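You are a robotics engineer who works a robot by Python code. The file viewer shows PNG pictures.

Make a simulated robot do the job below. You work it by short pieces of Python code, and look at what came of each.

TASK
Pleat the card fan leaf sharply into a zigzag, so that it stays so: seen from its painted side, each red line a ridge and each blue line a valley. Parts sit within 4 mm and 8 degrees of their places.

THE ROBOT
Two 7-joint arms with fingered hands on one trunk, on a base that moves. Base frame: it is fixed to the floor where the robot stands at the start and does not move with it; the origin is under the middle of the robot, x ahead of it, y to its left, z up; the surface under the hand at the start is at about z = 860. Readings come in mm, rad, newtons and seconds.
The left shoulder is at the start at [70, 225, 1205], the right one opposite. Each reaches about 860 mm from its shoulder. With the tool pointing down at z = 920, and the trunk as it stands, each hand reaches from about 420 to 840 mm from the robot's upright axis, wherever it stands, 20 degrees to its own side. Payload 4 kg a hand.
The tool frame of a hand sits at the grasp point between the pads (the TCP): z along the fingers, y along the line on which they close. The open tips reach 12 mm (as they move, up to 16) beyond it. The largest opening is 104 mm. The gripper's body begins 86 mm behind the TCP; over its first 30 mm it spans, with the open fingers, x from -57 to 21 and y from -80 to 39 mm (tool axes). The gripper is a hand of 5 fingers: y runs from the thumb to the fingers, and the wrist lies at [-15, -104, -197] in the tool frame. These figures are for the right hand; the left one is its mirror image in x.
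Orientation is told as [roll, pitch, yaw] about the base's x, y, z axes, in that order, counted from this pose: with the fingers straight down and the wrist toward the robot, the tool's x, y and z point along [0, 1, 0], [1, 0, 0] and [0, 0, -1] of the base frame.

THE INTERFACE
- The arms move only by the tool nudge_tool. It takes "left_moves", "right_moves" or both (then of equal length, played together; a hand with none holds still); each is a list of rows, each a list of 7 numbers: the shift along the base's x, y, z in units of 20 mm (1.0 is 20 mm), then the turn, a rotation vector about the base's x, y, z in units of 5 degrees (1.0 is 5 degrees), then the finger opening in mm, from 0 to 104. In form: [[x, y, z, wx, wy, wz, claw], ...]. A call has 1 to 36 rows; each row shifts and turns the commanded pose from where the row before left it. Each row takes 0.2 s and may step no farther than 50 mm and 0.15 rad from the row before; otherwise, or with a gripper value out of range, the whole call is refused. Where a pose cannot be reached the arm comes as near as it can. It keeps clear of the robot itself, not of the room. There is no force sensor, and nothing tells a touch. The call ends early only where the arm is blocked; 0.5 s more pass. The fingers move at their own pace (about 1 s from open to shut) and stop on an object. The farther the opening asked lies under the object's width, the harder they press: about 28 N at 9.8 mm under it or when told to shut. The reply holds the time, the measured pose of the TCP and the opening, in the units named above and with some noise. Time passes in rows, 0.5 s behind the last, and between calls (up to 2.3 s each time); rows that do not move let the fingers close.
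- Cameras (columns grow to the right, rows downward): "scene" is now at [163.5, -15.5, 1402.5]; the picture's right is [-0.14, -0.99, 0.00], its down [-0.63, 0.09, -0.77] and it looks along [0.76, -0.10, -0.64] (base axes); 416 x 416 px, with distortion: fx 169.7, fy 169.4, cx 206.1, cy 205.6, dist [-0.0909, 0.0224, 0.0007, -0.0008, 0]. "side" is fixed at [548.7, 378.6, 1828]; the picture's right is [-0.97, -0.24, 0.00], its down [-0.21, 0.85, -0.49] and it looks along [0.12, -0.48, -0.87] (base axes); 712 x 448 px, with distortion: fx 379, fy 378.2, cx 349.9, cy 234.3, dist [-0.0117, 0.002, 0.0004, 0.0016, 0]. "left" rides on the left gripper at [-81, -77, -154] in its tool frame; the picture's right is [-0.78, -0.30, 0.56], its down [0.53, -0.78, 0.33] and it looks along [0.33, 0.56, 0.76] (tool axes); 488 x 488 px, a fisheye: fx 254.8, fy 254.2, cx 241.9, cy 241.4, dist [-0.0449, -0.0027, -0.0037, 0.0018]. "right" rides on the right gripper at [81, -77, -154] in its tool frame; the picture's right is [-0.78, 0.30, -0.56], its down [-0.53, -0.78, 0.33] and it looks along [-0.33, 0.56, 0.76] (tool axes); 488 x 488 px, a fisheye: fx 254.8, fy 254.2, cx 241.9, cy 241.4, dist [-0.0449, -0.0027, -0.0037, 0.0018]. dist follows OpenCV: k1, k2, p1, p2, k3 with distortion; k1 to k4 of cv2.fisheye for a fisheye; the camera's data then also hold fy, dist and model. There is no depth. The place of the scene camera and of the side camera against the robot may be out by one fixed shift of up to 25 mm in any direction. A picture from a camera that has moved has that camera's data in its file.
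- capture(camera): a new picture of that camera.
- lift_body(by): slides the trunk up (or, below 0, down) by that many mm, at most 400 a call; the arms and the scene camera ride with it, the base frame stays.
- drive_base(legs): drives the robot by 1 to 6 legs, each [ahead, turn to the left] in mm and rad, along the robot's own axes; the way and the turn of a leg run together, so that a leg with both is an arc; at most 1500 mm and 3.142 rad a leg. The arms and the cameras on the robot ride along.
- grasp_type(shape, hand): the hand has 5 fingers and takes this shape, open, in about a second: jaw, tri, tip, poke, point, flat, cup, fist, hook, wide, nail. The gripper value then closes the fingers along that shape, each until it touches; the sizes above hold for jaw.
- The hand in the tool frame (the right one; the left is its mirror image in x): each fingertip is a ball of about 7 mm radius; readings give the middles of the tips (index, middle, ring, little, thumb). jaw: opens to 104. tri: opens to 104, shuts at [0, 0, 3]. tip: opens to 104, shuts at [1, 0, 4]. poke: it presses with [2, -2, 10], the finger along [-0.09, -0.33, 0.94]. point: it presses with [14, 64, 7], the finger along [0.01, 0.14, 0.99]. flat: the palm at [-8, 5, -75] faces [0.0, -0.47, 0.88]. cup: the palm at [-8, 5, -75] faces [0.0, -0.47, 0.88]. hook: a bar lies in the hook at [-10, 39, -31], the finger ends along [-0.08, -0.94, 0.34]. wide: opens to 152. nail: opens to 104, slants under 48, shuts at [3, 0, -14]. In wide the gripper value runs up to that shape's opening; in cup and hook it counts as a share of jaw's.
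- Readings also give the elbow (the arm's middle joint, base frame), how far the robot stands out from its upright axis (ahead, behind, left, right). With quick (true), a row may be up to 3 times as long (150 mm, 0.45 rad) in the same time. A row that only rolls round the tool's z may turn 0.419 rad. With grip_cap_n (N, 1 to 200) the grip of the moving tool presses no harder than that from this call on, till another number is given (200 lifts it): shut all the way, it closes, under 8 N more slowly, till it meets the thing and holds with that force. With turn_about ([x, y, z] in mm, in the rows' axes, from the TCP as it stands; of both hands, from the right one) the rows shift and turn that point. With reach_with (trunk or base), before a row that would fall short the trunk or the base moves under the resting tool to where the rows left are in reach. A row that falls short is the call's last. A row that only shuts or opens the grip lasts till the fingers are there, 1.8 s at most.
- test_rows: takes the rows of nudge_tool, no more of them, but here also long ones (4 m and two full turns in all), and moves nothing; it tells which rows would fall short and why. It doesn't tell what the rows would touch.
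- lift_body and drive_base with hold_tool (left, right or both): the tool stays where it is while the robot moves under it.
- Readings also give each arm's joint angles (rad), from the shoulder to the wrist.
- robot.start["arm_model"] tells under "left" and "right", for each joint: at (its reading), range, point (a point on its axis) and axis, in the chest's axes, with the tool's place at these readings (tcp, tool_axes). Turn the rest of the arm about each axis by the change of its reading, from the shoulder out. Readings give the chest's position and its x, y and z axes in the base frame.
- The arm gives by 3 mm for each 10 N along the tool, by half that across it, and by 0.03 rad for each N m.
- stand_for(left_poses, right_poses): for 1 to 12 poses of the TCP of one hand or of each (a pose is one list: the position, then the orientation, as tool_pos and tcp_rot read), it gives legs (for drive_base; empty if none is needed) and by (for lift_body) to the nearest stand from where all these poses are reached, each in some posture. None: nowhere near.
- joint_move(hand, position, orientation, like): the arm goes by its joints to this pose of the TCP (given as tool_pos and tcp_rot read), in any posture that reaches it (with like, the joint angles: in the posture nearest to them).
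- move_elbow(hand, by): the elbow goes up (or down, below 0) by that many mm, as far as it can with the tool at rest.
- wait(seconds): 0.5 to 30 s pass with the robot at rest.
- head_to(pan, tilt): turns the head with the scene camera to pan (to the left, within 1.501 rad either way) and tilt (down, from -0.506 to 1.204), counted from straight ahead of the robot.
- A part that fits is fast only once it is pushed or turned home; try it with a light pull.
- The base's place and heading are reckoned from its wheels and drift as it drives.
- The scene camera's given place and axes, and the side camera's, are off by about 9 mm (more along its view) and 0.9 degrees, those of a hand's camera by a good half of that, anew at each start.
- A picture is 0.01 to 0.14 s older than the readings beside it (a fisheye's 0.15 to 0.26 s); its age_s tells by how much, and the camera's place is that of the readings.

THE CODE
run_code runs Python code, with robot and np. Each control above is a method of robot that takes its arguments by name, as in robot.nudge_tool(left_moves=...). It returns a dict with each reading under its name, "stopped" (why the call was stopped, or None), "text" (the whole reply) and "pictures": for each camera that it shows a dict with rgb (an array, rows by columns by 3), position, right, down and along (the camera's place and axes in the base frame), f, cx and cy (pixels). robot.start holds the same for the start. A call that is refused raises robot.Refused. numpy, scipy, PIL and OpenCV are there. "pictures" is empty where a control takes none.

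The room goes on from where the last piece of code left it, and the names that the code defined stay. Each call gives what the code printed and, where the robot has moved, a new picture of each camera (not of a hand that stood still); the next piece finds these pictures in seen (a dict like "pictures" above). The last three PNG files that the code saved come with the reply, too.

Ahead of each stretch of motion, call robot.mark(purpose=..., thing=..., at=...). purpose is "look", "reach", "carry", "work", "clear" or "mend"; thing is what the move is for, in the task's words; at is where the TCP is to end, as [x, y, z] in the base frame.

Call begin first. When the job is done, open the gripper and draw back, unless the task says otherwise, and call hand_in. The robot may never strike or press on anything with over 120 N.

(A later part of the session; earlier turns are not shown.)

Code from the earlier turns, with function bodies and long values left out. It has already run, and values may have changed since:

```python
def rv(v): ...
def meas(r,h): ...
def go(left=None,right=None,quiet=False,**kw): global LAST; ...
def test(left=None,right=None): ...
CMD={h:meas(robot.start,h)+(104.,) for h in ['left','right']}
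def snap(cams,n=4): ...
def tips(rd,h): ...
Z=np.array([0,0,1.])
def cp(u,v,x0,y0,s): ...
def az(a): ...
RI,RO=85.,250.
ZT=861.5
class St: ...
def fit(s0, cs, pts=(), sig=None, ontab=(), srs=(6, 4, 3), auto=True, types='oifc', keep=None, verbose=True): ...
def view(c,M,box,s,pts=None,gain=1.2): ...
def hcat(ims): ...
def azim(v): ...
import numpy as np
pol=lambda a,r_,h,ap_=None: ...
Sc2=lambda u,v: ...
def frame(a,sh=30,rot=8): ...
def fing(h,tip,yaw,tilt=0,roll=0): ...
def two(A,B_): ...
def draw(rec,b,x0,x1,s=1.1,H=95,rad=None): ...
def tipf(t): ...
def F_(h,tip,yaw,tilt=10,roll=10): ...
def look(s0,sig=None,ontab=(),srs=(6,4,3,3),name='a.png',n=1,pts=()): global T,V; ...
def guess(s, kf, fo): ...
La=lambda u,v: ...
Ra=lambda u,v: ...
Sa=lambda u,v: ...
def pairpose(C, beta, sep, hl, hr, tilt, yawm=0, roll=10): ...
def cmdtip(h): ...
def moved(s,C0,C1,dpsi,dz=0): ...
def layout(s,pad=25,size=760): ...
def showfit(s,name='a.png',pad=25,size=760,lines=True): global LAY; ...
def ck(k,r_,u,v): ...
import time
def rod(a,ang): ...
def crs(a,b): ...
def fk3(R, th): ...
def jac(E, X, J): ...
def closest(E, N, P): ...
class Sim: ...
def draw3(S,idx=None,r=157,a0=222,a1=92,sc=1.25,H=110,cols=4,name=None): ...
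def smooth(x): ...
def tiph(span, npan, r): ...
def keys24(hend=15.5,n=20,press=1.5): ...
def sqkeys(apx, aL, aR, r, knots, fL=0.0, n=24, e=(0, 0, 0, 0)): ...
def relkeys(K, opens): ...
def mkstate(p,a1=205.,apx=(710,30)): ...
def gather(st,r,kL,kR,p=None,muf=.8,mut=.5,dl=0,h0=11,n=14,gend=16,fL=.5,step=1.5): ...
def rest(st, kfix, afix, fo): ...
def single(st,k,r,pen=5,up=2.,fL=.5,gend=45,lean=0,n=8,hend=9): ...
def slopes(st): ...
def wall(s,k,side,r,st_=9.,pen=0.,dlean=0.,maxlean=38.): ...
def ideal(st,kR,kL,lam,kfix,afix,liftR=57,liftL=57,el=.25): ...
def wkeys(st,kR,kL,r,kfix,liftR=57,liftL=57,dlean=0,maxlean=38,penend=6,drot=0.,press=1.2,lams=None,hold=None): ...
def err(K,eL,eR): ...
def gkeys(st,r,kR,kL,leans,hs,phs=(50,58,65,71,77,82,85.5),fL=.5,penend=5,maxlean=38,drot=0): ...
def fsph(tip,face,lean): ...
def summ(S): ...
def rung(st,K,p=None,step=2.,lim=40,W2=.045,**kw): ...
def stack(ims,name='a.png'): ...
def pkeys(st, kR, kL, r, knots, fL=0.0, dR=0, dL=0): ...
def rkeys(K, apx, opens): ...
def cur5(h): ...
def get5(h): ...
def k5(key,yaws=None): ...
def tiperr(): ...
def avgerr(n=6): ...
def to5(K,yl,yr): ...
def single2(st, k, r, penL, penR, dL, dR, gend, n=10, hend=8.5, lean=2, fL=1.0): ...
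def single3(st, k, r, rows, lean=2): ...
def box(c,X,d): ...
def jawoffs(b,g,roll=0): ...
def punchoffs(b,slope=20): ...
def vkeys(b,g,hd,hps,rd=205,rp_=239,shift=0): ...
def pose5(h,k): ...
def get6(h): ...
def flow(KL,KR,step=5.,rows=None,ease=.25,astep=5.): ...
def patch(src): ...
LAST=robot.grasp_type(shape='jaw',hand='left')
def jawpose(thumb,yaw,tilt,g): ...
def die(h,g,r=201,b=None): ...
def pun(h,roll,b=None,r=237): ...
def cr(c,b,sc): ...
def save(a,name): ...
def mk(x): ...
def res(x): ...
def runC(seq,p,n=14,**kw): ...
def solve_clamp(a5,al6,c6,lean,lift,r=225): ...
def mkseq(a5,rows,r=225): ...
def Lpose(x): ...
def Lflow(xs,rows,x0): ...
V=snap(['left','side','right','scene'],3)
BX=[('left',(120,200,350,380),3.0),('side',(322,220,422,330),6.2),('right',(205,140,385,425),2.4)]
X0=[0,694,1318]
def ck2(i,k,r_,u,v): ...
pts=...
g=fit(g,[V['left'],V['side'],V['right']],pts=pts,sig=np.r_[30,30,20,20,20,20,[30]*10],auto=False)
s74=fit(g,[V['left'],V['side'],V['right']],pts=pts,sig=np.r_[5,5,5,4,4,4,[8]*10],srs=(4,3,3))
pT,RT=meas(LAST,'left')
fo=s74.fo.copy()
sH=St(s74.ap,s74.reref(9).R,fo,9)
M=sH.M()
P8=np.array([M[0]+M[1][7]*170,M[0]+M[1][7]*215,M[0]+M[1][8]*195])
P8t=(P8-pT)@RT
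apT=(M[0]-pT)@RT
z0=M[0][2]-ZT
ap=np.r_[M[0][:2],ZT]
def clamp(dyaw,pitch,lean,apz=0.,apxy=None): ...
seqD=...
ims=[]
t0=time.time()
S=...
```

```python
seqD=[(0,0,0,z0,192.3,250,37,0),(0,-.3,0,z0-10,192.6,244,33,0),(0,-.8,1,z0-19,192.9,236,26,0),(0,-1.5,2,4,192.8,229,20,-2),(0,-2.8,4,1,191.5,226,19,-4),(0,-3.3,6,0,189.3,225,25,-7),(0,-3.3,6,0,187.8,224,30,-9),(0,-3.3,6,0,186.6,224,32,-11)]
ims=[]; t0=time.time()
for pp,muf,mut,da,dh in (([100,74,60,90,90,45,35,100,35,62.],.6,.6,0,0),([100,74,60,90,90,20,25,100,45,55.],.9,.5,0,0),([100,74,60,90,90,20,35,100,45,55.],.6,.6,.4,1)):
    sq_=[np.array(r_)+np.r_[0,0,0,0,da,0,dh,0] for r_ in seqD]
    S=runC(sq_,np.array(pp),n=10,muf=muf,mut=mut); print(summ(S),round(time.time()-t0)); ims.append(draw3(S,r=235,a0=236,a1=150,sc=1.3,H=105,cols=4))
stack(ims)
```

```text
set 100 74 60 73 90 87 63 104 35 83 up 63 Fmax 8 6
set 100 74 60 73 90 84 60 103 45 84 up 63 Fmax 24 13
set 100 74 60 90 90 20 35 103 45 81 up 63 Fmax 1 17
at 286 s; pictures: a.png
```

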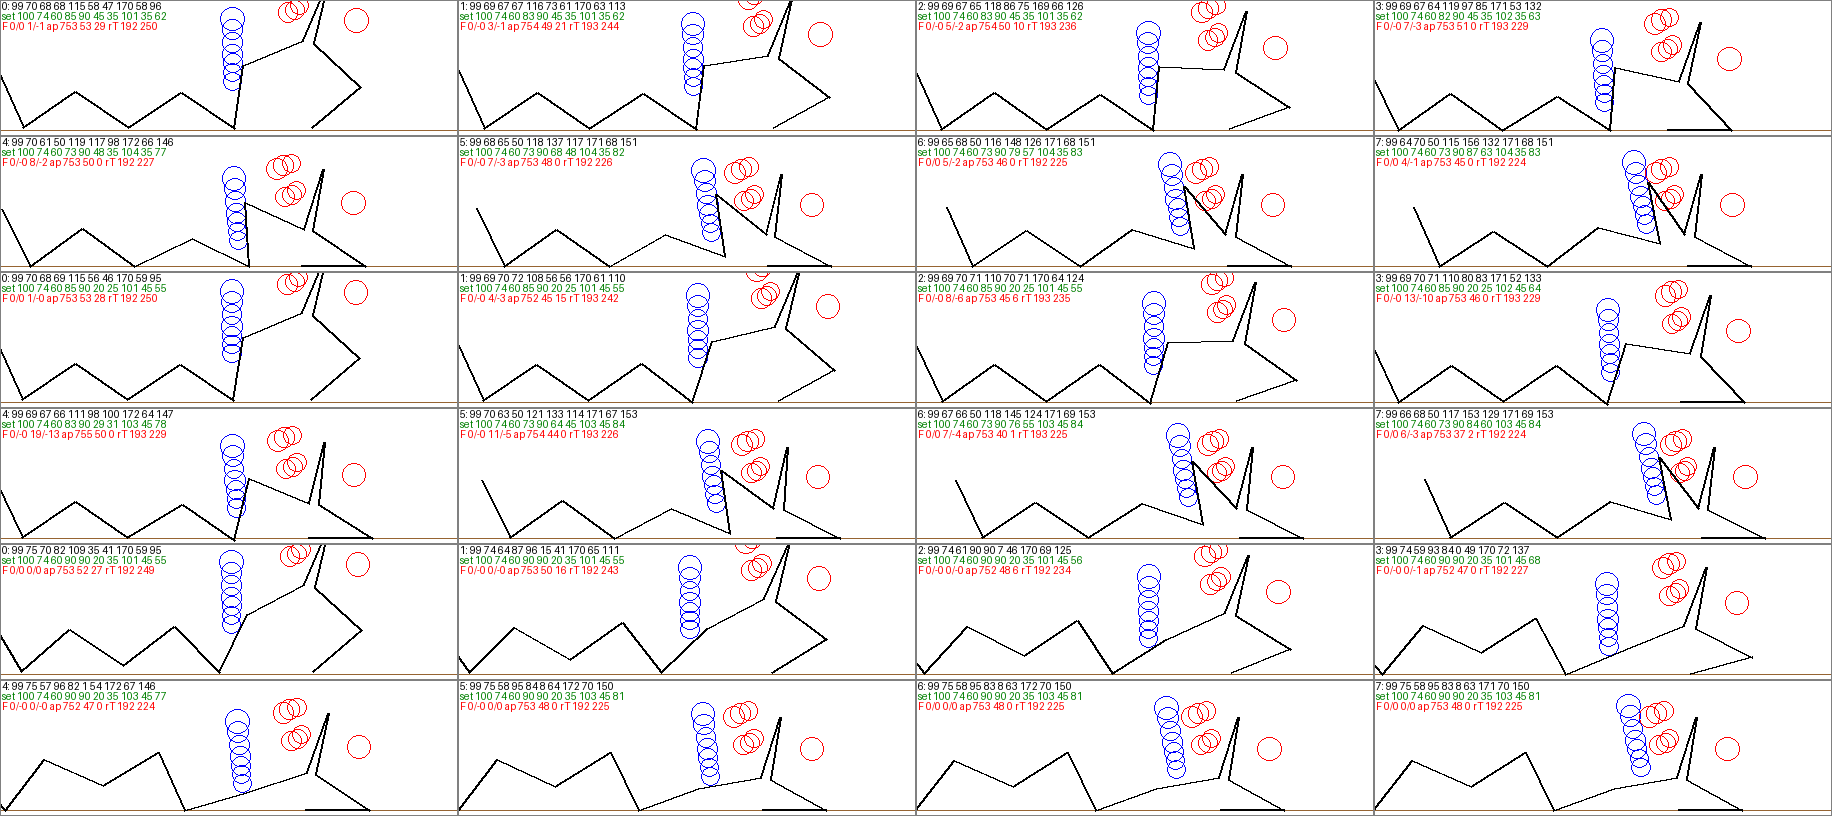

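```python
seqD=[(0,0,0,z0,192.2,251,37.5,2),(0,-.3,0,z0-10,192.1,244,33,1),(0,-.8,1,z0-19,192.2,236,26,0),(0,-1.5,2,4,192.1,229,20,-2),(0,-2.8,4,1,191.0,226,19,-4),(0,-3.3,6,0,189.2,225,25,-7),(0,-3.3,6,0,187.8,224,30,-9),(0,-3.3,6,0,186.6,224,32,-11)]
def both(xs,rows,x0,yaws):
    PL=Lflow(xs,rows,x0); KR=[np.r_[pol(x[4],x[5],x[6]),y,8+x[7],10] for x,y in zip(xs,yaws)]
    _,PR=flow([get6('right')]*len(KR),KR,rows=rows,ease=0); return PL,PR
print(np.round(get6('right'),1),azim(cmdtip('right')-ap)%360)
PL,PR=both(seqD[1:3],[3,3],seqD[0],[93,95]); t=test(PL,PR); print(len(PL),len(PR)); assert t.startswith('every'),t
robot.mark(purpose='work',thing='card fan leaf, fold the third ridge between the right tip and the pinched ridge',at=[float(x) for x in PR[-1][0]])
go(PL,PR); print(np.round(LAST['left_fingertips'],1).tolist(), np.round(tips(LAST,'right')[0]-cmdtip('right'),1))
pJ=np.array([100,74,60,90,90,40,30,100,38,60.]); S=runC(seqD[:3],pJ,n=10,muf=.7,mut=.6); S.st().info()
s75=look(S.st(),sig=np.r_[8,12,6,6,6,6,[10]*10],srs=(10,8,6,4,3,3))
```

```text
[508.1   0.1 899.5  91.   12.   10. ] 192.16039905814188
6 6
left pos [567.3  65.6 915.7] rpy [-18.7 -23.  -98.7] grip 3.5 err [2.3 4.6 0.4] [ 0.4 -0.5  0.8] q [ 1.39  0.38 -1.32  0.83  2.42 -1.59 -1.23]
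right pos [538.8 -61.1 900.5] rpy [-9.4  7.7 96.7] grip 0.1 err [-3.5 -4.8  4.1] [0.3 0.6 1.6] q [ 1.12  0.44 -0.87  1.62  1.39 -1.57 -0.76]
[[-5.3, 7.5, 3.5], [11.2, 3.1, 1.0], [26.9, 2.2, -2.0], [42.2, 7.2, -12.1], [1.3, -7.7, 2.3]] [-7.1 -5.6  2.1]
apex [755.9  49.  876.9] edge_d 283.9 folds [ -99.5   69.6  -67.2   66.9 -117.1   85.9  -77.5  170.1  -64.3  128.1]
 azim [-124.2 -129.3 -139.2 -149.  -159.1 -169.  -170.6  177.4  173.6  175.3  165.4  176.8]
 z_out [47.2 -0.  29.9 -0.  28.1 -1.6 50.3 46.6 95.2 44.7 15.5 -0.3]
 z_in [26.2 10.1 20.3 10.1 19.7  9.6 27.2 26.  42.5 25.3 15.4 10. ]
 d_out [118.7 101.7  75.1  54.9  40.9  34.9  36.4  39.8  54.   41.3  52.5  38.8]
apex [762.1  75.  886.3] edge_d 293.6 folds [ -98.6   64.4  -65.9   71.3 -114.3   86.6  -95.   179.8  -64.   128.1]
 azim [-119.  -124.  -134.  -144.3 -154.  -163.9 -166.  -178.  -178.6 -178.   171.5 -177.4]
 z_out [44.  -3.5 25.5 -0.8 30.1  0.3 51.7 44.9 96.2 44.9 19.4 -0.5]
 z_in [31.3 15.1 25.  16.1 26.6 16.4 33.9 31.6 49.  31.6 22.9 16.2]
 d_out [145.1 128.7  97.7  74.1  56.3  47.5  46.5  45.5  55.4  45.6  53.4  45.8]
 sd folds [ 1.9  2.   2.6  1.9  1.5  4.3  3.2  1.   9.9 10. ] rms 0.98 [13, 32, 22]
r 205 az 184.5 h 55.7 ['P7 n=13.1 s0=32.0 s1=10.7', 'P8 n=9.5 s0=14.0 s1=28.8', 'P9 n=-9.6 s0=28.8 s1=14.0']
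r 258 az 197.4 h 28.1 ['P6 n=11.1 s0=27.0 s1=26.9']
at 289 s; pictures: scene, right, left, side, a.png
```

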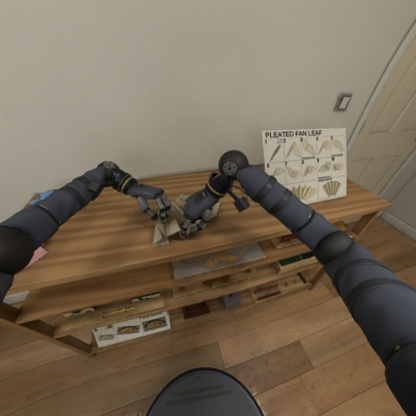

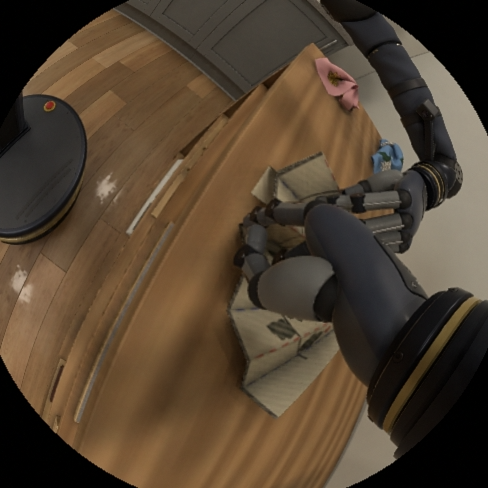

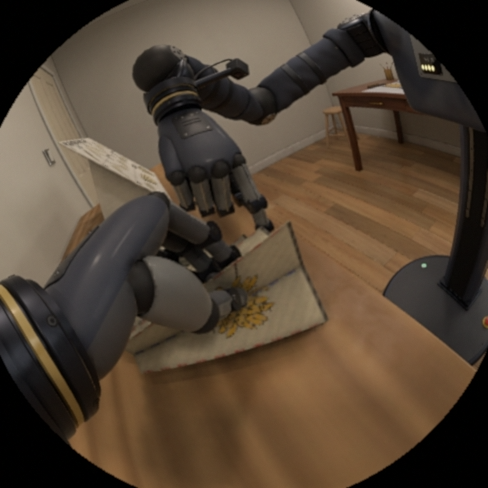

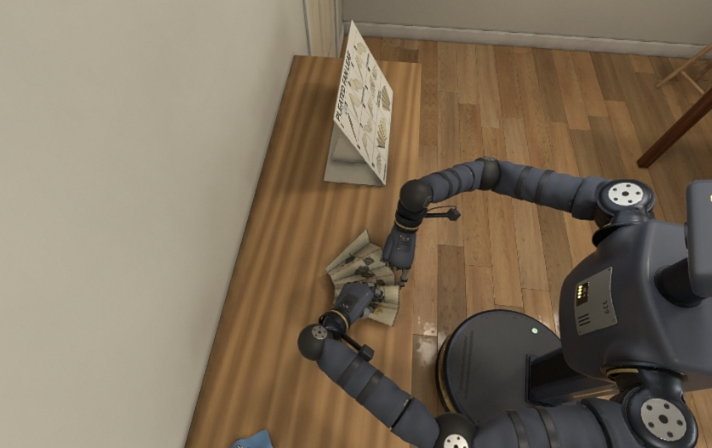

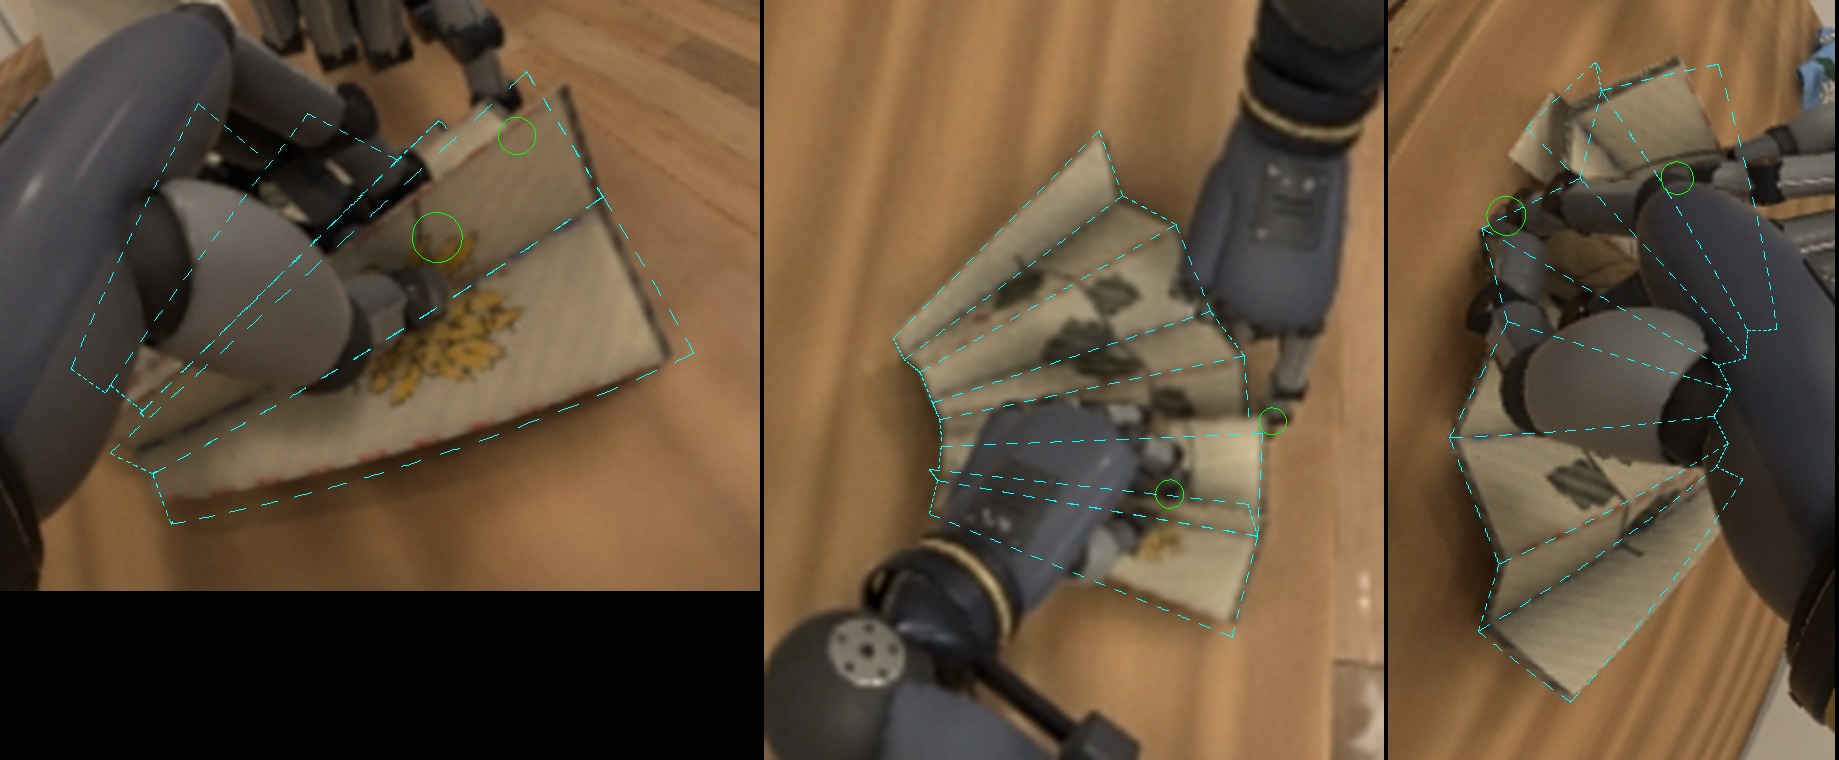

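```python
import inspect
V=snap(['left','side','right','scene'],4)
T=[tips(LAST,'left')[0],tips(LAST,'right')[0]]
print({k:np.round(v,1) for k,v in V['left']['read'].items() if 'pos' in k or 'open' in k or 'tip' in k})
save(hcat([cr(V['left'],(0,0,488,488),2),cr(V['right'],(0,0,488,488),2)]),'a.png')
print([l[2] for l in layout(s75,25,760)])
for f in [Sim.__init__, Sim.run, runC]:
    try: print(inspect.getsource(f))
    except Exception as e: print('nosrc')
```

```text
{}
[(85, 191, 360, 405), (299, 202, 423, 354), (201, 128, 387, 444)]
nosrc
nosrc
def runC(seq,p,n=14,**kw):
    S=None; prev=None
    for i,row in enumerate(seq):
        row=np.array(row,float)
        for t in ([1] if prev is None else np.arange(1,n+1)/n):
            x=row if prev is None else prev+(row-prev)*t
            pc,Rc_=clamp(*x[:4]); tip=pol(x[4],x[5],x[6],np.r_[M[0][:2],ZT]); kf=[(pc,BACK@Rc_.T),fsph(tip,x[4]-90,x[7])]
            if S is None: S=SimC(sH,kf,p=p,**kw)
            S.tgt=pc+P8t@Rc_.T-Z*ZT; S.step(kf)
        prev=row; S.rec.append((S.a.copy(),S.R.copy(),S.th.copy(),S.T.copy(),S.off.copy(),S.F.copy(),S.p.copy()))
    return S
at 289 s; pictures: a.png
```

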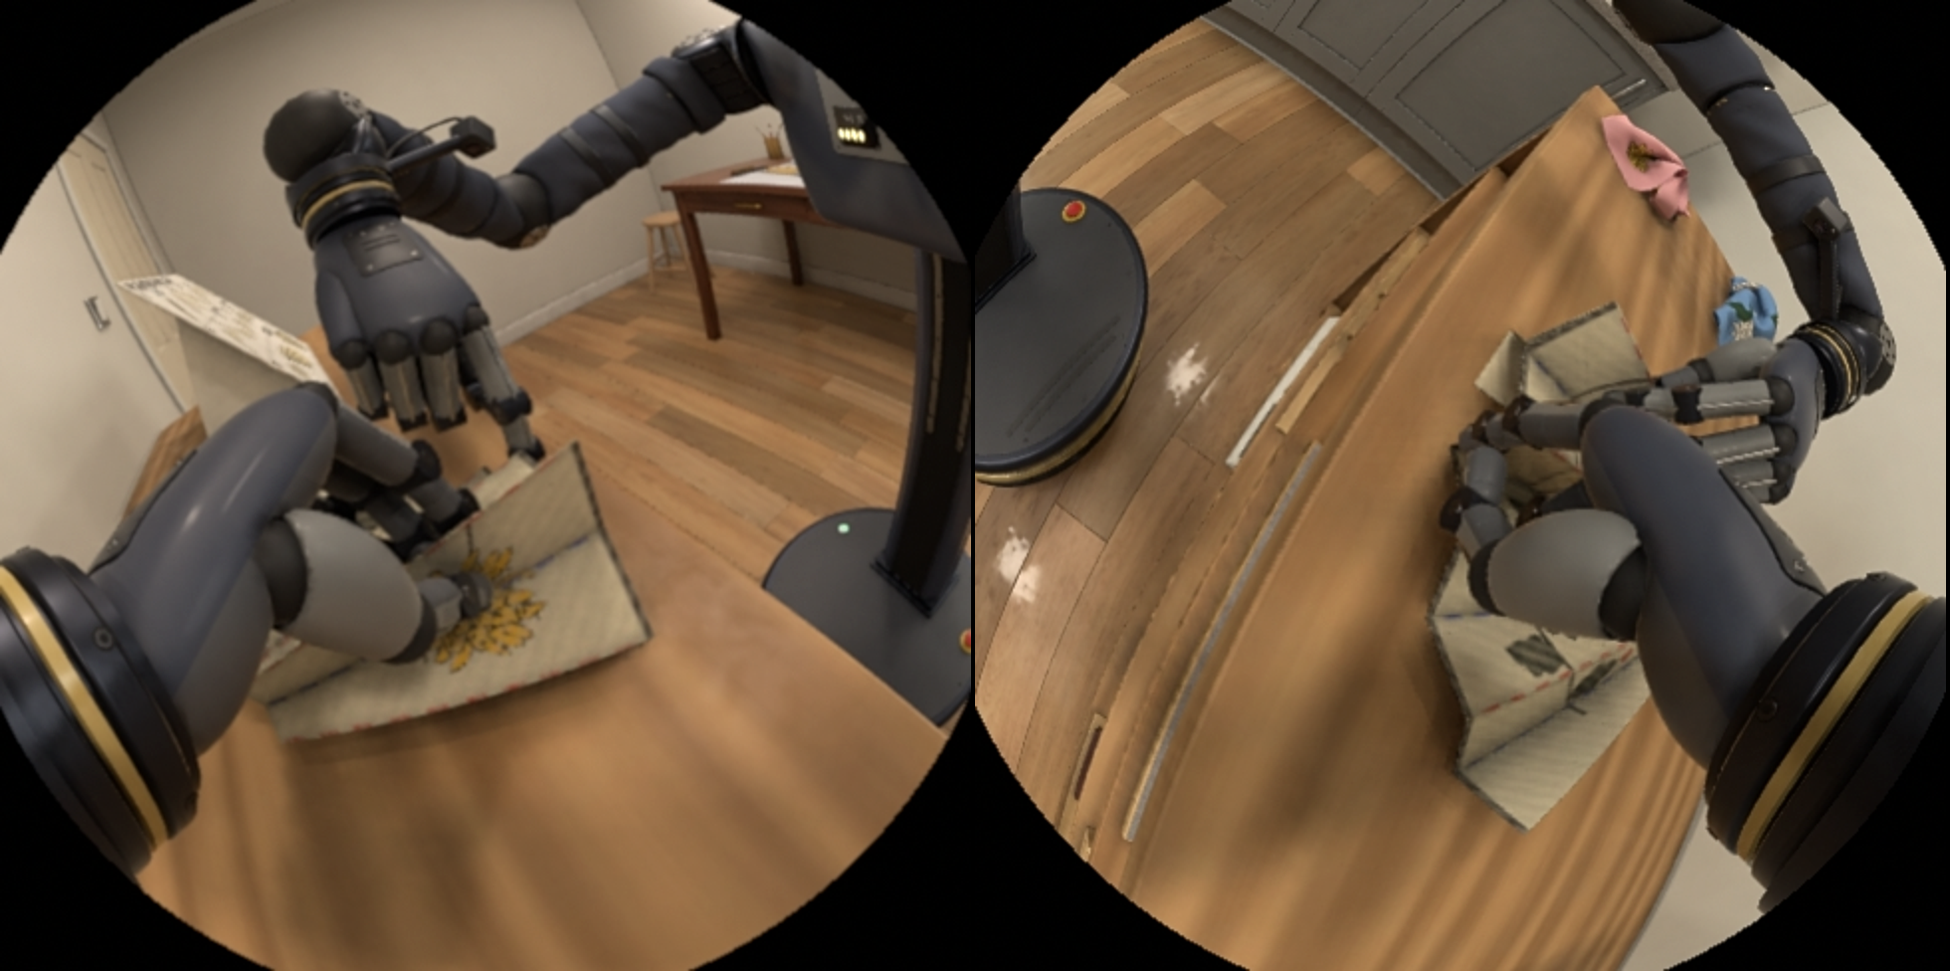

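```python
BX=[('left',(110,200,340,390),4.2),('side',(295,200,425,350),5.3)]
X0=[0,int(230*4.2)+0]
im=[cr(V[c],b,s) for c,b,s in BX]
save(hcat(im),'a.png'); print([i.shape for i in im], hcat(im).shape)
BX2=[('right',(200,130,380,430),3.4),('scene',(100,120,260,280),6.)]
im2=[cr(V[c],b,s) for c,b,s in BX2]
save(hcat(im2),'b.png'); print([i.shape for i in im2])
print(s75.__dict__.keys()); print(np.round(s75.p,1) if hasattr(s75,'p') else '')
print(np.round(tips(LAST,'left'),1)); print(np.round(tips(LAST,'right'),1)); tiperr()
```

```text
[(798, 966, 3), (795, 689, 3)] (798, 1663, 3)
[(1020, 612, 3), (960, 960, 3)]
dict_keys(['ap', 'R', 'fo', 'kref', 'MS', 'C', 'V'])

[[560.1  59.1 917.2]
 [576.8  59.5 912.7]
 [592.4  57.1 910.4]
 [609.5  51.6 916.6]
 [568.7  71.5 910.3]]
[[516.1  -2.4 889.6]
 [538.8 -60.4 958.3]
 [552.8 -61.2 967.8]
 [564.3 -59.1 972.9]
 [513.  -30.9 919.9]]
tip err {'left': [18.4, 52.4, -26.6], 'right': [-7.1, -5.6, 2.1]} dist 80.4
at 289 s; pictures: a.png, b.png
```

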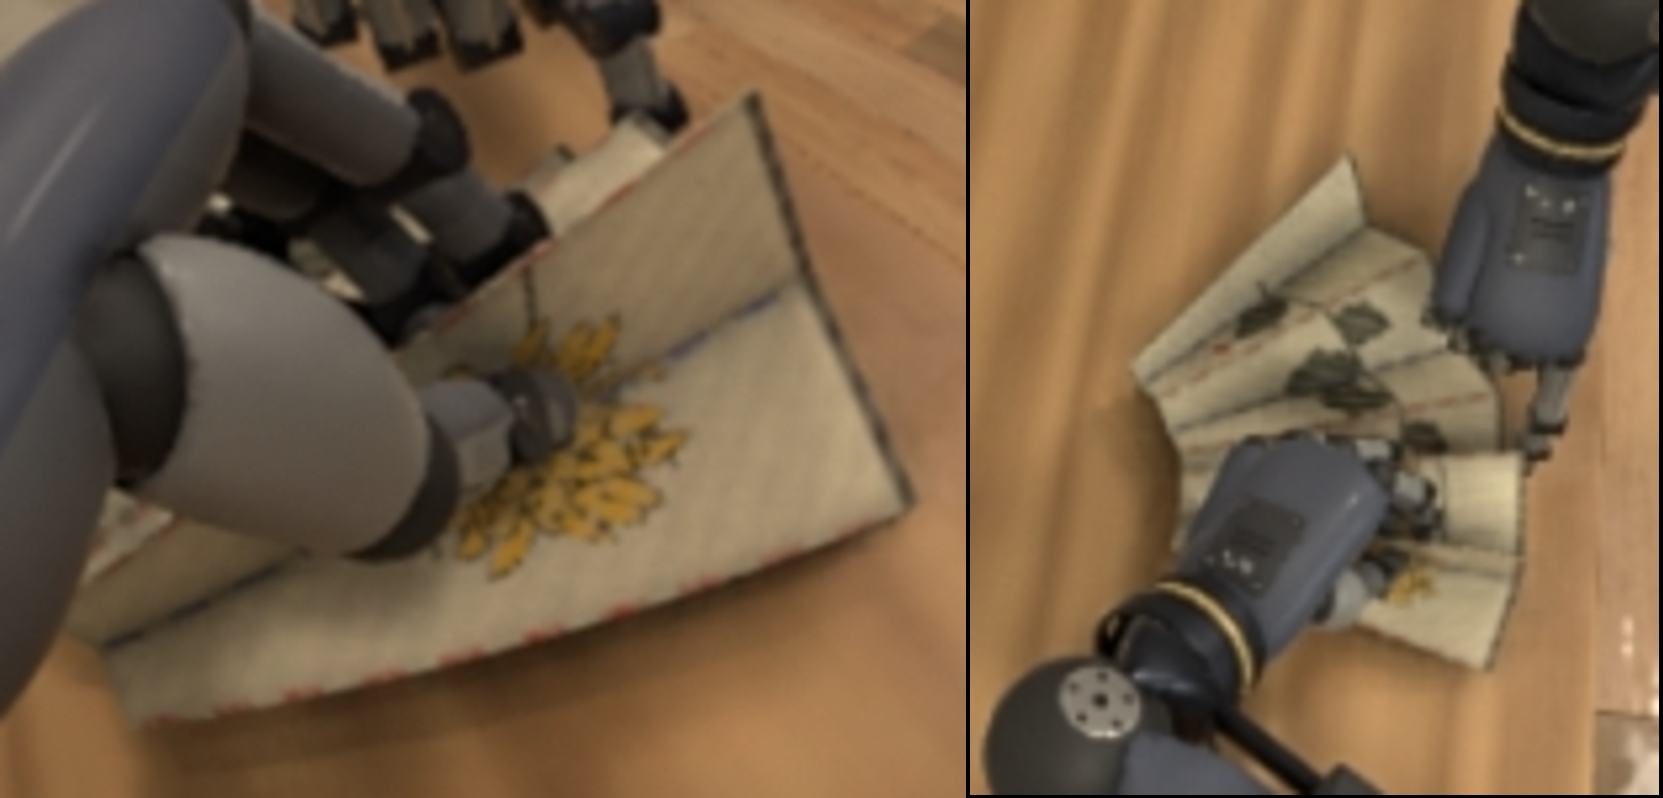

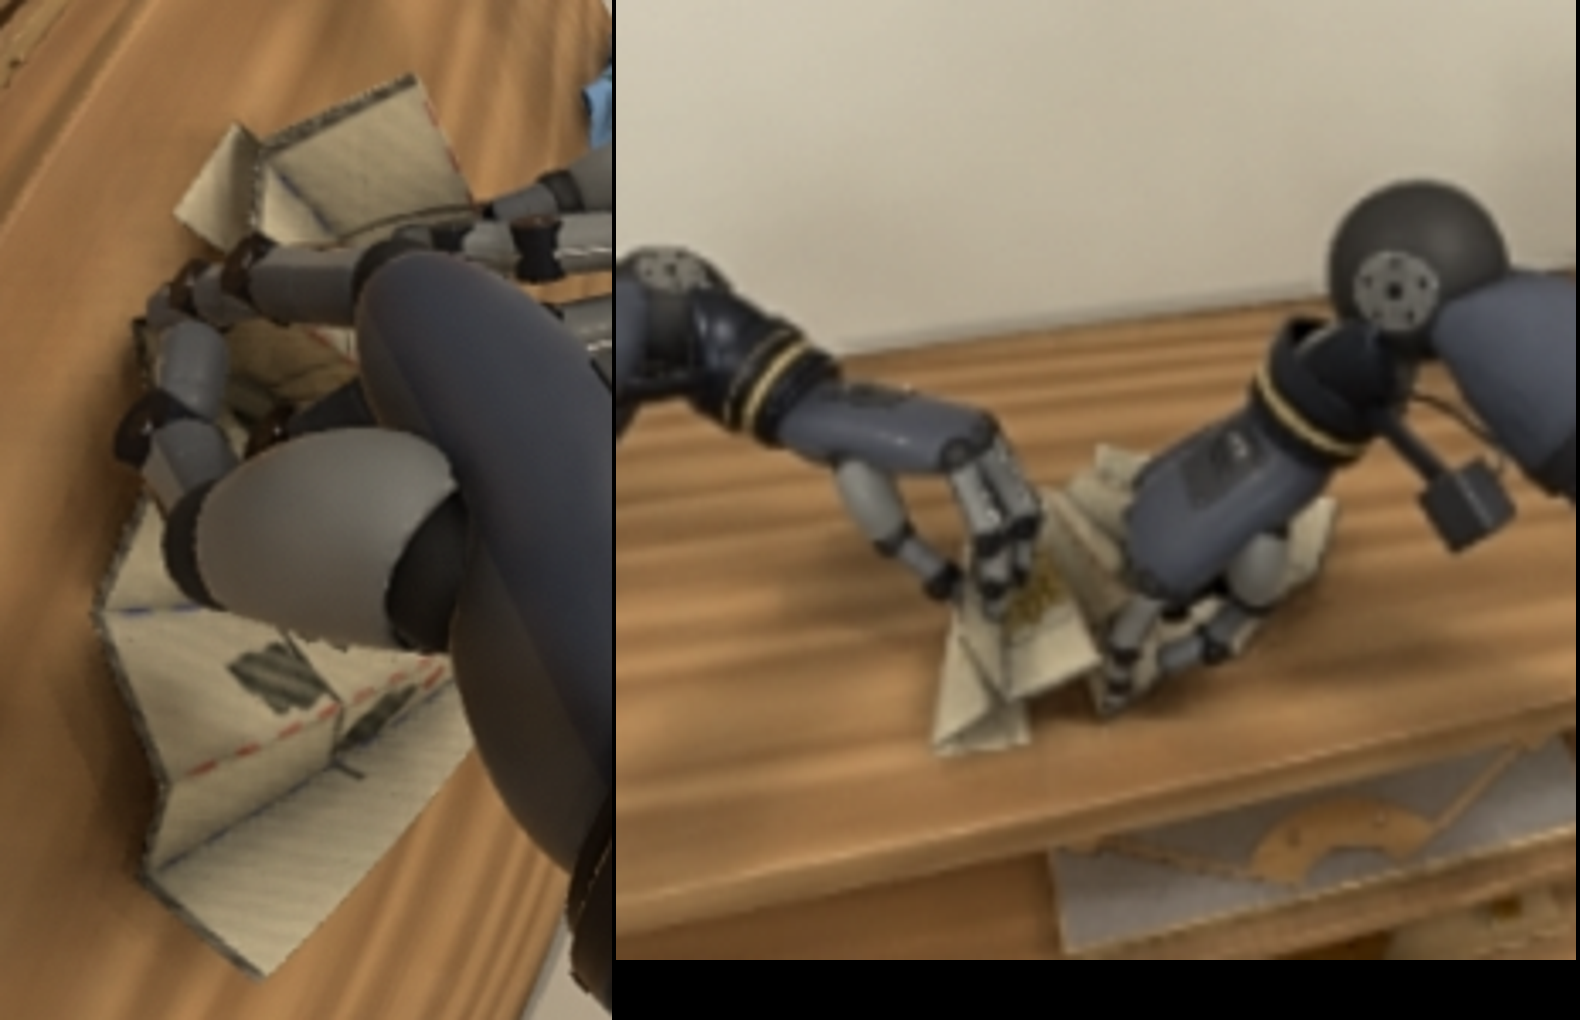

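```python
BX=[('left',(110,200,340,390),4.2),('side',(295,200,425,350),5.3),('right',(200,130,380,430),3.4),('scene',(100,120,260,280),6.)]
X0=[0,970,0,616]
pts=[ck2(0,8,RO,755,92),ck2(0,9,RO,803,275),ck2(0,10,RO,915,510),ck2(0,10,RI,135,730),ck2(0,9,RI,103,648),ck2(0,6,RO,645,112),
ck2(1,0,RO,1348,155),ck2(1,1,RO,1366,225),ck2(1,2,RO,1428,252),ck2(1,4,RO,1497,392),ck2(1,6,RO,1522,453),ck2(1,10,RO,1490,670),ck2(1,0,RI,1130,368),ck2(1,9,RO,1522,565),
ck2(2,8,RO,414,74),ck2(2,7,RO,260,148),ck2(2,10,RO,238,124),ck2(2,11,RO,175,215),ck2(2,5,RO,137,320),ck2(2,3,RO,93,613),ck2(2,2,RO,165,785),ck2(2,1,RO,140,878),ck2(2,0,RO,263,978),
ck2(3,10,RO,935,750),ck2(3,11,RO,1028,743),ck2(3,7,RO,1007,703),ck2(3,8,RO,958,632),ck2(3,6,RO,1097,660),ck2(3,5,RO,1103,712)]
s76=fit(s75,[V['left'],V['side'],V['right'],V['scene']],pts=pts,sig=np.r_[15,15,10,10,10,10,[30]*10],auto=False); s76.V=V
showfit(s76,size=480)
M6=s76.M()
print(np.round(M6[0]-Z*ZT,1))
for k in range(12):
    p=M6[0]+M6[1][k]*RO; q=M6[0]+M6[1][k]*RI
    print(k,np.round(p-Z*ZT,1),np.round(q-Z*ZT,1),round(azim(M6[1][k])%360,1))
```

```text
apex [760.1  78.4 906.7] edge_d 292.0 folds [-102.4   70.5  -71.1   71.6 -120.6  108.4  -96.4  175.6  -57.   137.4]
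 azim [-119.  -123.3 -133.3 -143.2 -152.9 -163.  -163.4 -174.6 -177.5 -175.5  175.5 -172.3]
 z_out [46.4 -2.3 26.9 -3.  28.6  0.2 52.3 34.3 85.  33.5 -1.2 -1.4]
 z_in [45.6 29.  39.  28.8 39.5 29.9 47.6 41.5 58.7 41.2 29.4 29.4]
 d_out [142.8 131.2  98.4  77.7  56.9  49.4  45.2  42.4  46.1  42.6  51.8  46.4]
 sd folds [1.3 1.4 1.6 1.5 1.5 0.9 1.5 0.9 1.4 1.1] rms 0.73 [0, 0, 0, 0]
 pt res [0.4 1.6 1.2 0.2 0.9 0.4 0.6 0.2 0.2 0.9 0.5 0.2 0.4 1.7 0.2 0.6 0.3 0.4 0.2 0.1 0.2 0.3 0.1 0.5 0.9 0.7 0.4 0.3 1.2]
r 201 az 185.5 h 55.7 ['P8 n=5.1 s0=18.5 s1=23.5', 'P9 n=-6.9 s0=23.1 s1=19.0']
r 258 az 198.3 h 28.1 ['P6 n=6.9 s0=29.2 s1=24.7']
[760.1  78.4  45.2]
0 [ 638.8 -140.1   46.4] [718.8   4.1  45.6] 241.0
1 [ 625.3 -126.7   -2.3] [714.3   8.7  29. ] 236.7
2 [ 589.  -102.9   26.9] [701.9  16.8  39. ] 226.7
3 [563.5 -68.4  -3. ] [693.3  28.5  28.8] 216.8
4 [538.1 -35.3  28.6] [684.6  39.8  39.5] 207.1
5 [524.9   6.5   0.2] [680.1  54.   29.9] 197.0
6 [520.7   6.9  52.3] [678.7  54.1  47.6] 196.6
7 [511.4  55.1  34.3] [675.6  70.5  41.5] 185.4
8 [513.5  67.6  85. ] [676.3  74.8  58.7] 182.5
9 [511.1  59.   33.5] [675.5  71.8  41.2] 184.5
10 [515.2  97.8  -1.2] [676.8  85.   29.4] 175.5
11 [516.7  45.6  -1.4] [677.3  67.3  29.4] 187.7
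at 289 s; pictures: a.png
```

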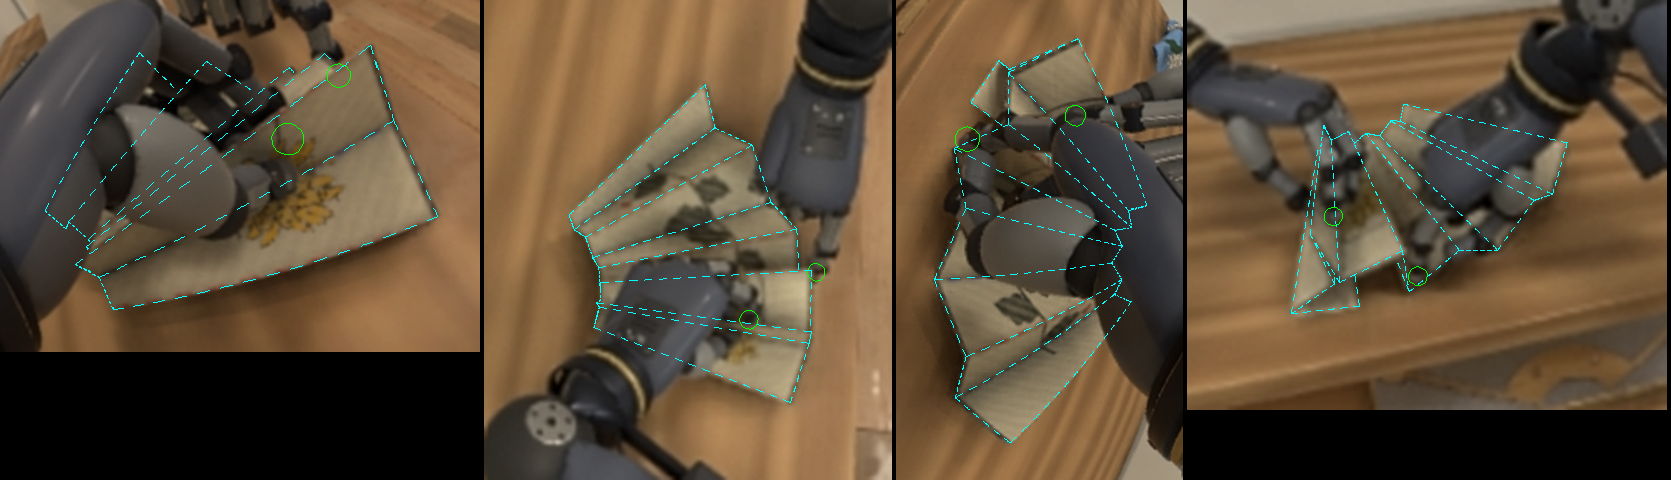

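```python
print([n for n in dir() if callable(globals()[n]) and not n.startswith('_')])
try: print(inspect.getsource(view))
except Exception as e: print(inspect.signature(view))
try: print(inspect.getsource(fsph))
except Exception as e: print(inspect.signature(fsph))
Vh=snap(['left','side','right','scene'],12)
bx=[('left',(240,200,300,260)),('side',(380,265,415,300)),('right',(225,185,285,245)),('scene',(165,215,200,250))]
save(hcat([cr(Vh[c],b,470/(b[2]-b[0])) for c,b in bx]),'a.png')
ims=[view(c,M6,b,470/(b[2]-b[0]),T) for c,(n_,b) in zip(s76.C,bx)]
save(hcat(ims),'b.png')
print(get6('right')); print(meas('right') if False else '')
print(LAST['text'][:1500])
```

```text
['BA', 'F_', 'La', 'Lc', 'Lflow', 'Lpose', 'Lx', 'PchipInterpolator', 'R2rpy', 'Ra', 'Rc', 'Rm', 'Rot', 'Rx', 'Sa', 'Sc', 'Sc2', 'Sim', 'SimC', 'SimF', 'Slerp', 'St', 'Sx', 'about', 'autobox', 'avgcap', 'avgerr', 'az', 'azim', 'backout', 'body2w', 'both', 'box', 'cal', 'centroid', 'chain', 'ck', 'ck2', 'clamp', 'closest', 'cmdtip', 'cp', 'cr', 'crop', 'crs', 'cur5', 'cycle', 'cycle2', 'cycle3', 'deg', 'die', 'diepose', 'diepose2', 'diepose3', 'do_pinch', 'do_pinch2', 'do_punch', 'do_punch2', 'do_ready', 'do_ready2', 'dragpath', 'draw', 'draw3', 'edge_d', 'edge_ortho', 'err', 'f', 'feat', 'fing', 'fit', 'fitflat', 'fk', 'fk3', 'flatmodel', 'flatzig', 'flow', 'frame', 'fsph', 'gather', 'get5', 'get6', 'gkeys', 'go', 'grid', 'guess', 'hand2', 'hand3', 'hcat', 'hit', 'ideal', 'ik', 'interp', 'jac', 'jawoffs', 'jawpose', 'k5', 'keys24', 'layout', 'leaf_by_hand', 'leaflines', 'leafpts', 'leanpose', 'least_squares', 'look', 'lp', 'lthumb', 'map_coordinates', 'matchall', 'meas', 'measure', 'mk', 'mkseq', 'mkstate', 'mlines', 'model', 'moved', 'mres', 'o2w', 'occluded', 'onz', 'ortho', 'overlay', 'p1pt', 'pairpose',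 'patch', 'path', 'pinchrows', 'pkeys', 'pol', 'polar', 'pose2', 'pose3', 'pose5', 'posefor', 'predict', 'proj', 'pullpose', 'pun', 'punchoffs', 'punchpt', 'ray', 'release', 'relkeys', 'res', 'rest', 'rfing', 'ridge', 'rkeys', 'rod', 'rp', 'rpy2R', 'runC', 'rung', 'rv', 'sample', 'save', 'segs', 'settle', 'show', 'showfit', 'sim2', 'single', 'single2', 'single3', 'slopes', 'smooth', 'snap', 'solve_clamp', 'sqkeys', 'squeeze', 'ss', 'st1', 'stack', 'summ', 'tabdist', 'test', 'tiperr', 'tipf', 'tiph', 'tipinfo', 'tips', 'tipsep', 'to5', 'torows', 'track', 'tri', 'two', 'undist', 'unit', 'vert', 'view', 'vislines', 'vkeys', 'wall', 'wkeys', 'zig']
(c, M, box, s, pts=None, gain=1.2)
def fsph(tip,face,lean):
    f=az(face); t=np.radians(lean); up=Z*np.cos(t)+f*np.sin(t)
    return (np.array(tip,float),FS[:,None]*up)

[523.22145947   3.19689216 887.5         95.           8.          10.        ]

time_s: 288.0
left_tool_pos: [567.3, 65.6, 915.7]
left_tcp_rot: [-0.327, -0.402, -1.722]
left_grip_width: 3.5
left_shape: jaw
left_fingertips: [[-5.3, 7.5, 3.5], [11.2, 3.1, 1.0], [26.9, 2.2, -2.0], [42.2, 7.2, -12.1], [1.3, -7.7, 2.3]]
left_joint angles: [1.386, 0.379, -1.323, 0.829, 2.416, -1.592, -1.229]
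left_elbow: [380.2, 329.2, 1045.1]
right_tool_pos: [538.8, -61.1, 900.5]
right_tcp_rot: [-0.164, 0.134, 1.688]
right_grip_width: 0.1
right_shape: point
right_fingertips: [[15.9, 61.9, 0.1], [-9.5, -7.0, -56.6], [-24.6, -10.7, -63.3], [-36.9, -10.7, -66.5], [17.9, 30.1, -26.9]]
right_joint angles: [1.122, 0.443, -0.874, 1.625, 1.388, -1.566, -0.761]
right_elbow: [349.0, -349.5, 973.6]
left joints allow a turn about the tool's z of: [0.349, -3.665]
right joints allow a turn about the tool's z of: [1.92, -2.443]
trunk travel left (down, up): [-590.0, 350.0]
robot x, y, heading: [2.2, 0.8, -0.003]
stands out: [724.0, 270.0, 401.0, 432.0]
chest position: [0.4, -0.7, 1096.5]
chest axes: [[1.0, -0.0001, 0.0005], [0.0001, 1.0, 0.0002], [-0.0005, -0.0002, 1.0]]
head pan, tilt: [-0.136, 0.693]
at 289 s; pictures: a.png, b.png
```

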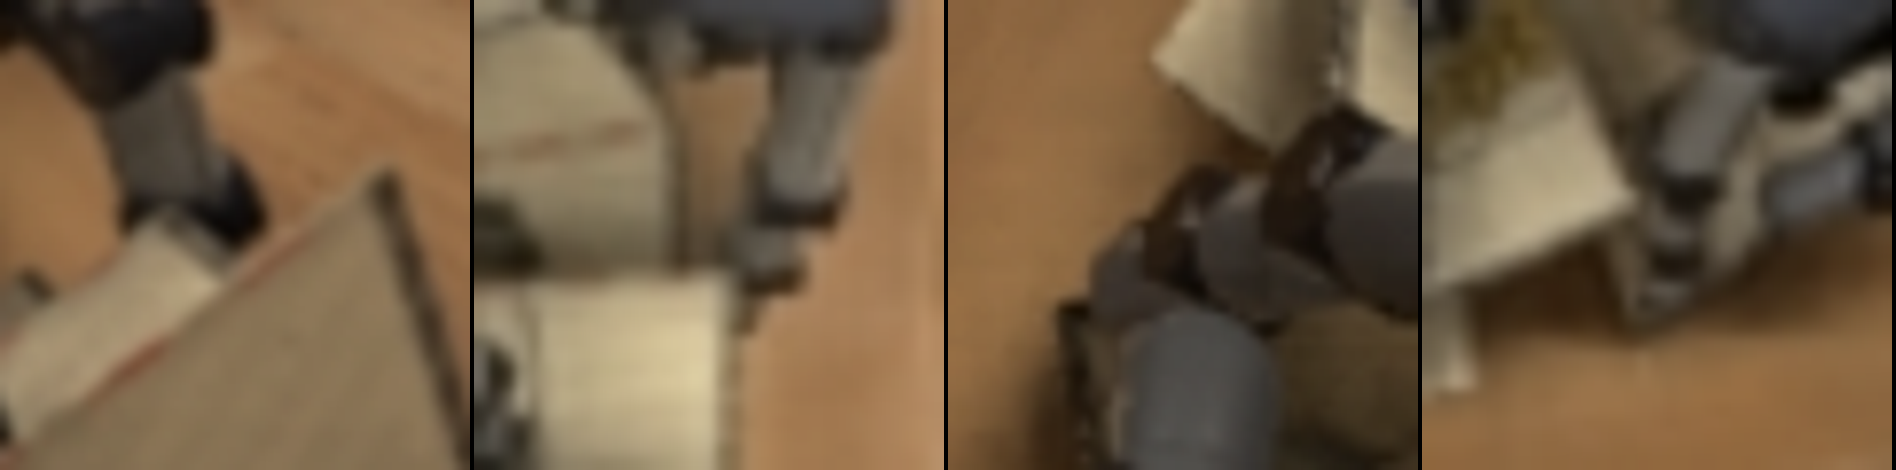

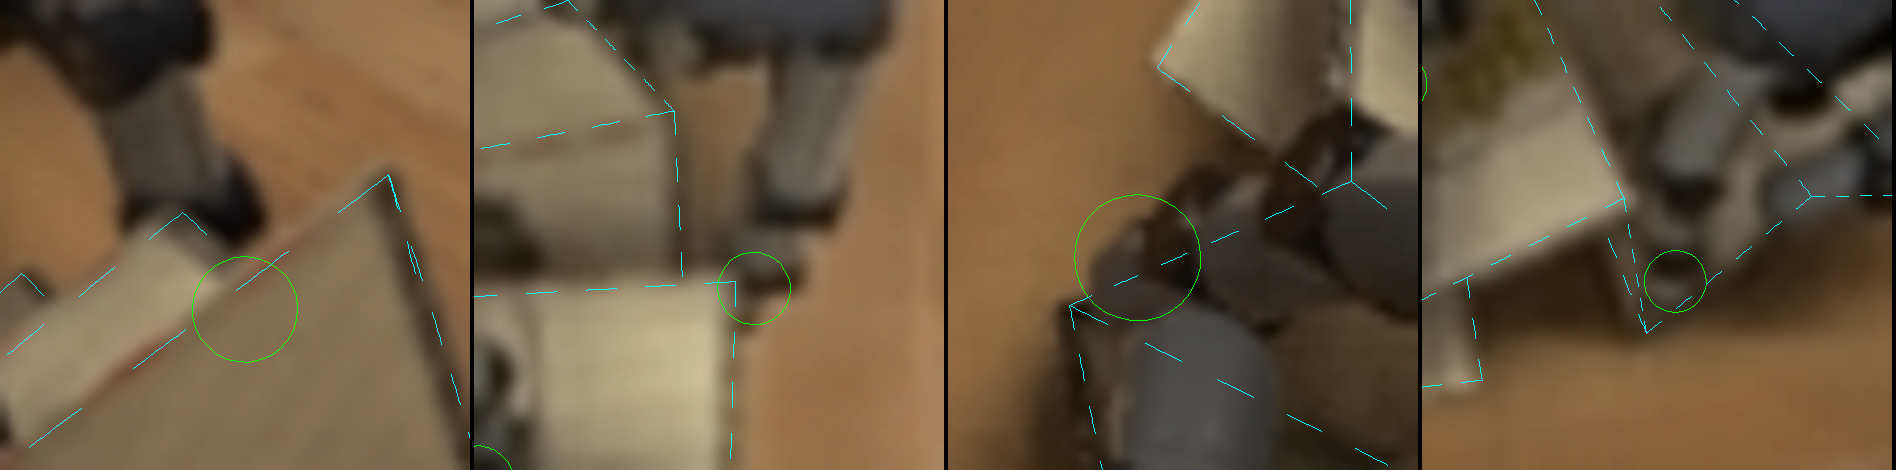

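```python
print(np.round(CMD['left'][0],1), np.round(LAST['left_tool_pos'],1))
k0=get6('right'); ccw=az(196.6+90); out=az(196.6)
KR=[np.r_[k0[:3]+ccw*2+out*2.5,108,8,10], np.r_[k0[:3]+ccw*3.5+out*1,124,8,10]]
_,PR=flow([get6('left')]*2,KR,rows=[4,5],ease=0)
print(test(None,PR))
robot.mark(purpose='mend',thing='card fan leaf',at=[float(x) for x in PR[-1][0]])
go(None,PR); tiperr(); print(np.round(LAST['left_tool_pos'],1))
s77=look(s76,sig=np.r_[10,10,6,6,6,6,[10]*10])
```

```text
[565.   61.  915.3] [567.3  65.6 915.7]
every row is in reach
right fingertips at the last pose, as now bent (base frame): [[524.0, -2.0, 888.0], [568.0, -45.0, 957.0], [581.0, -38.0, 966.0], [590.0, -31.0, 972.0], [532.0, -30.0, 918.0]]
right pos [569.3 -45.2 899.2] rpy [ -9.9   7.7 124. ] grip 0.1 err [-0.1 -2.   2.8] [0.2 0.3 0. ] q [ 1.22  0.3  -0.9   1.29  1.53 -1.7  -1.34]
tip err {'left': [15.8, 49.0, -27.6], 'right': [-0.8, -1.8, 0.3]} dist 73.4
[564.2  60.9 914.5]
apex [754.1  53.5 897.8] edge_d 282.7 folds [-109.7   73.9  -66.    72.7 -124.5  113.4  -92.9  176.3  -45.6  137.4]
 azim [-124.9 -129.5 -138.3 -148.7 -158.3 -168.1 -168.3 -179.2  176.3 -179.9  174.4 -174.2]
 z_out [ 42.8  -5.3  30.2   4.   35.3   4.9  57.2  35.6  84.   34.5 -11.5   6.3]
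 z_in [38.5 22.2 34.3 25.3 36.  25.7 43.4 36.1 52.5 35.7 20.1 26.1]
 d_out [114.  102.2  75.8  55.7  40.2  35.4  34.2  34.5  42.   34.9  43.8  34.6]
 sd folds [ 2.8  3.5  3.5  4.7  2.2  3.4  3.   1.6  6.6 10. ] rms 0.89 [5, 22, 19]
r 197 az 179.4 h 54.6 ['P8 n=2.3 s0=19.3 s1=21.9', 'P9 n=-3.8 s0=21.7 s1=19.5']
r 238 az 193.5 h 26.3 ['P5 n=12.3 s0=32.6 s1=17.1', 'P6 n=7.1 s0=19.8 s1=30.0']
at 291 s; pictures: scene, right, left, side, a.png
```

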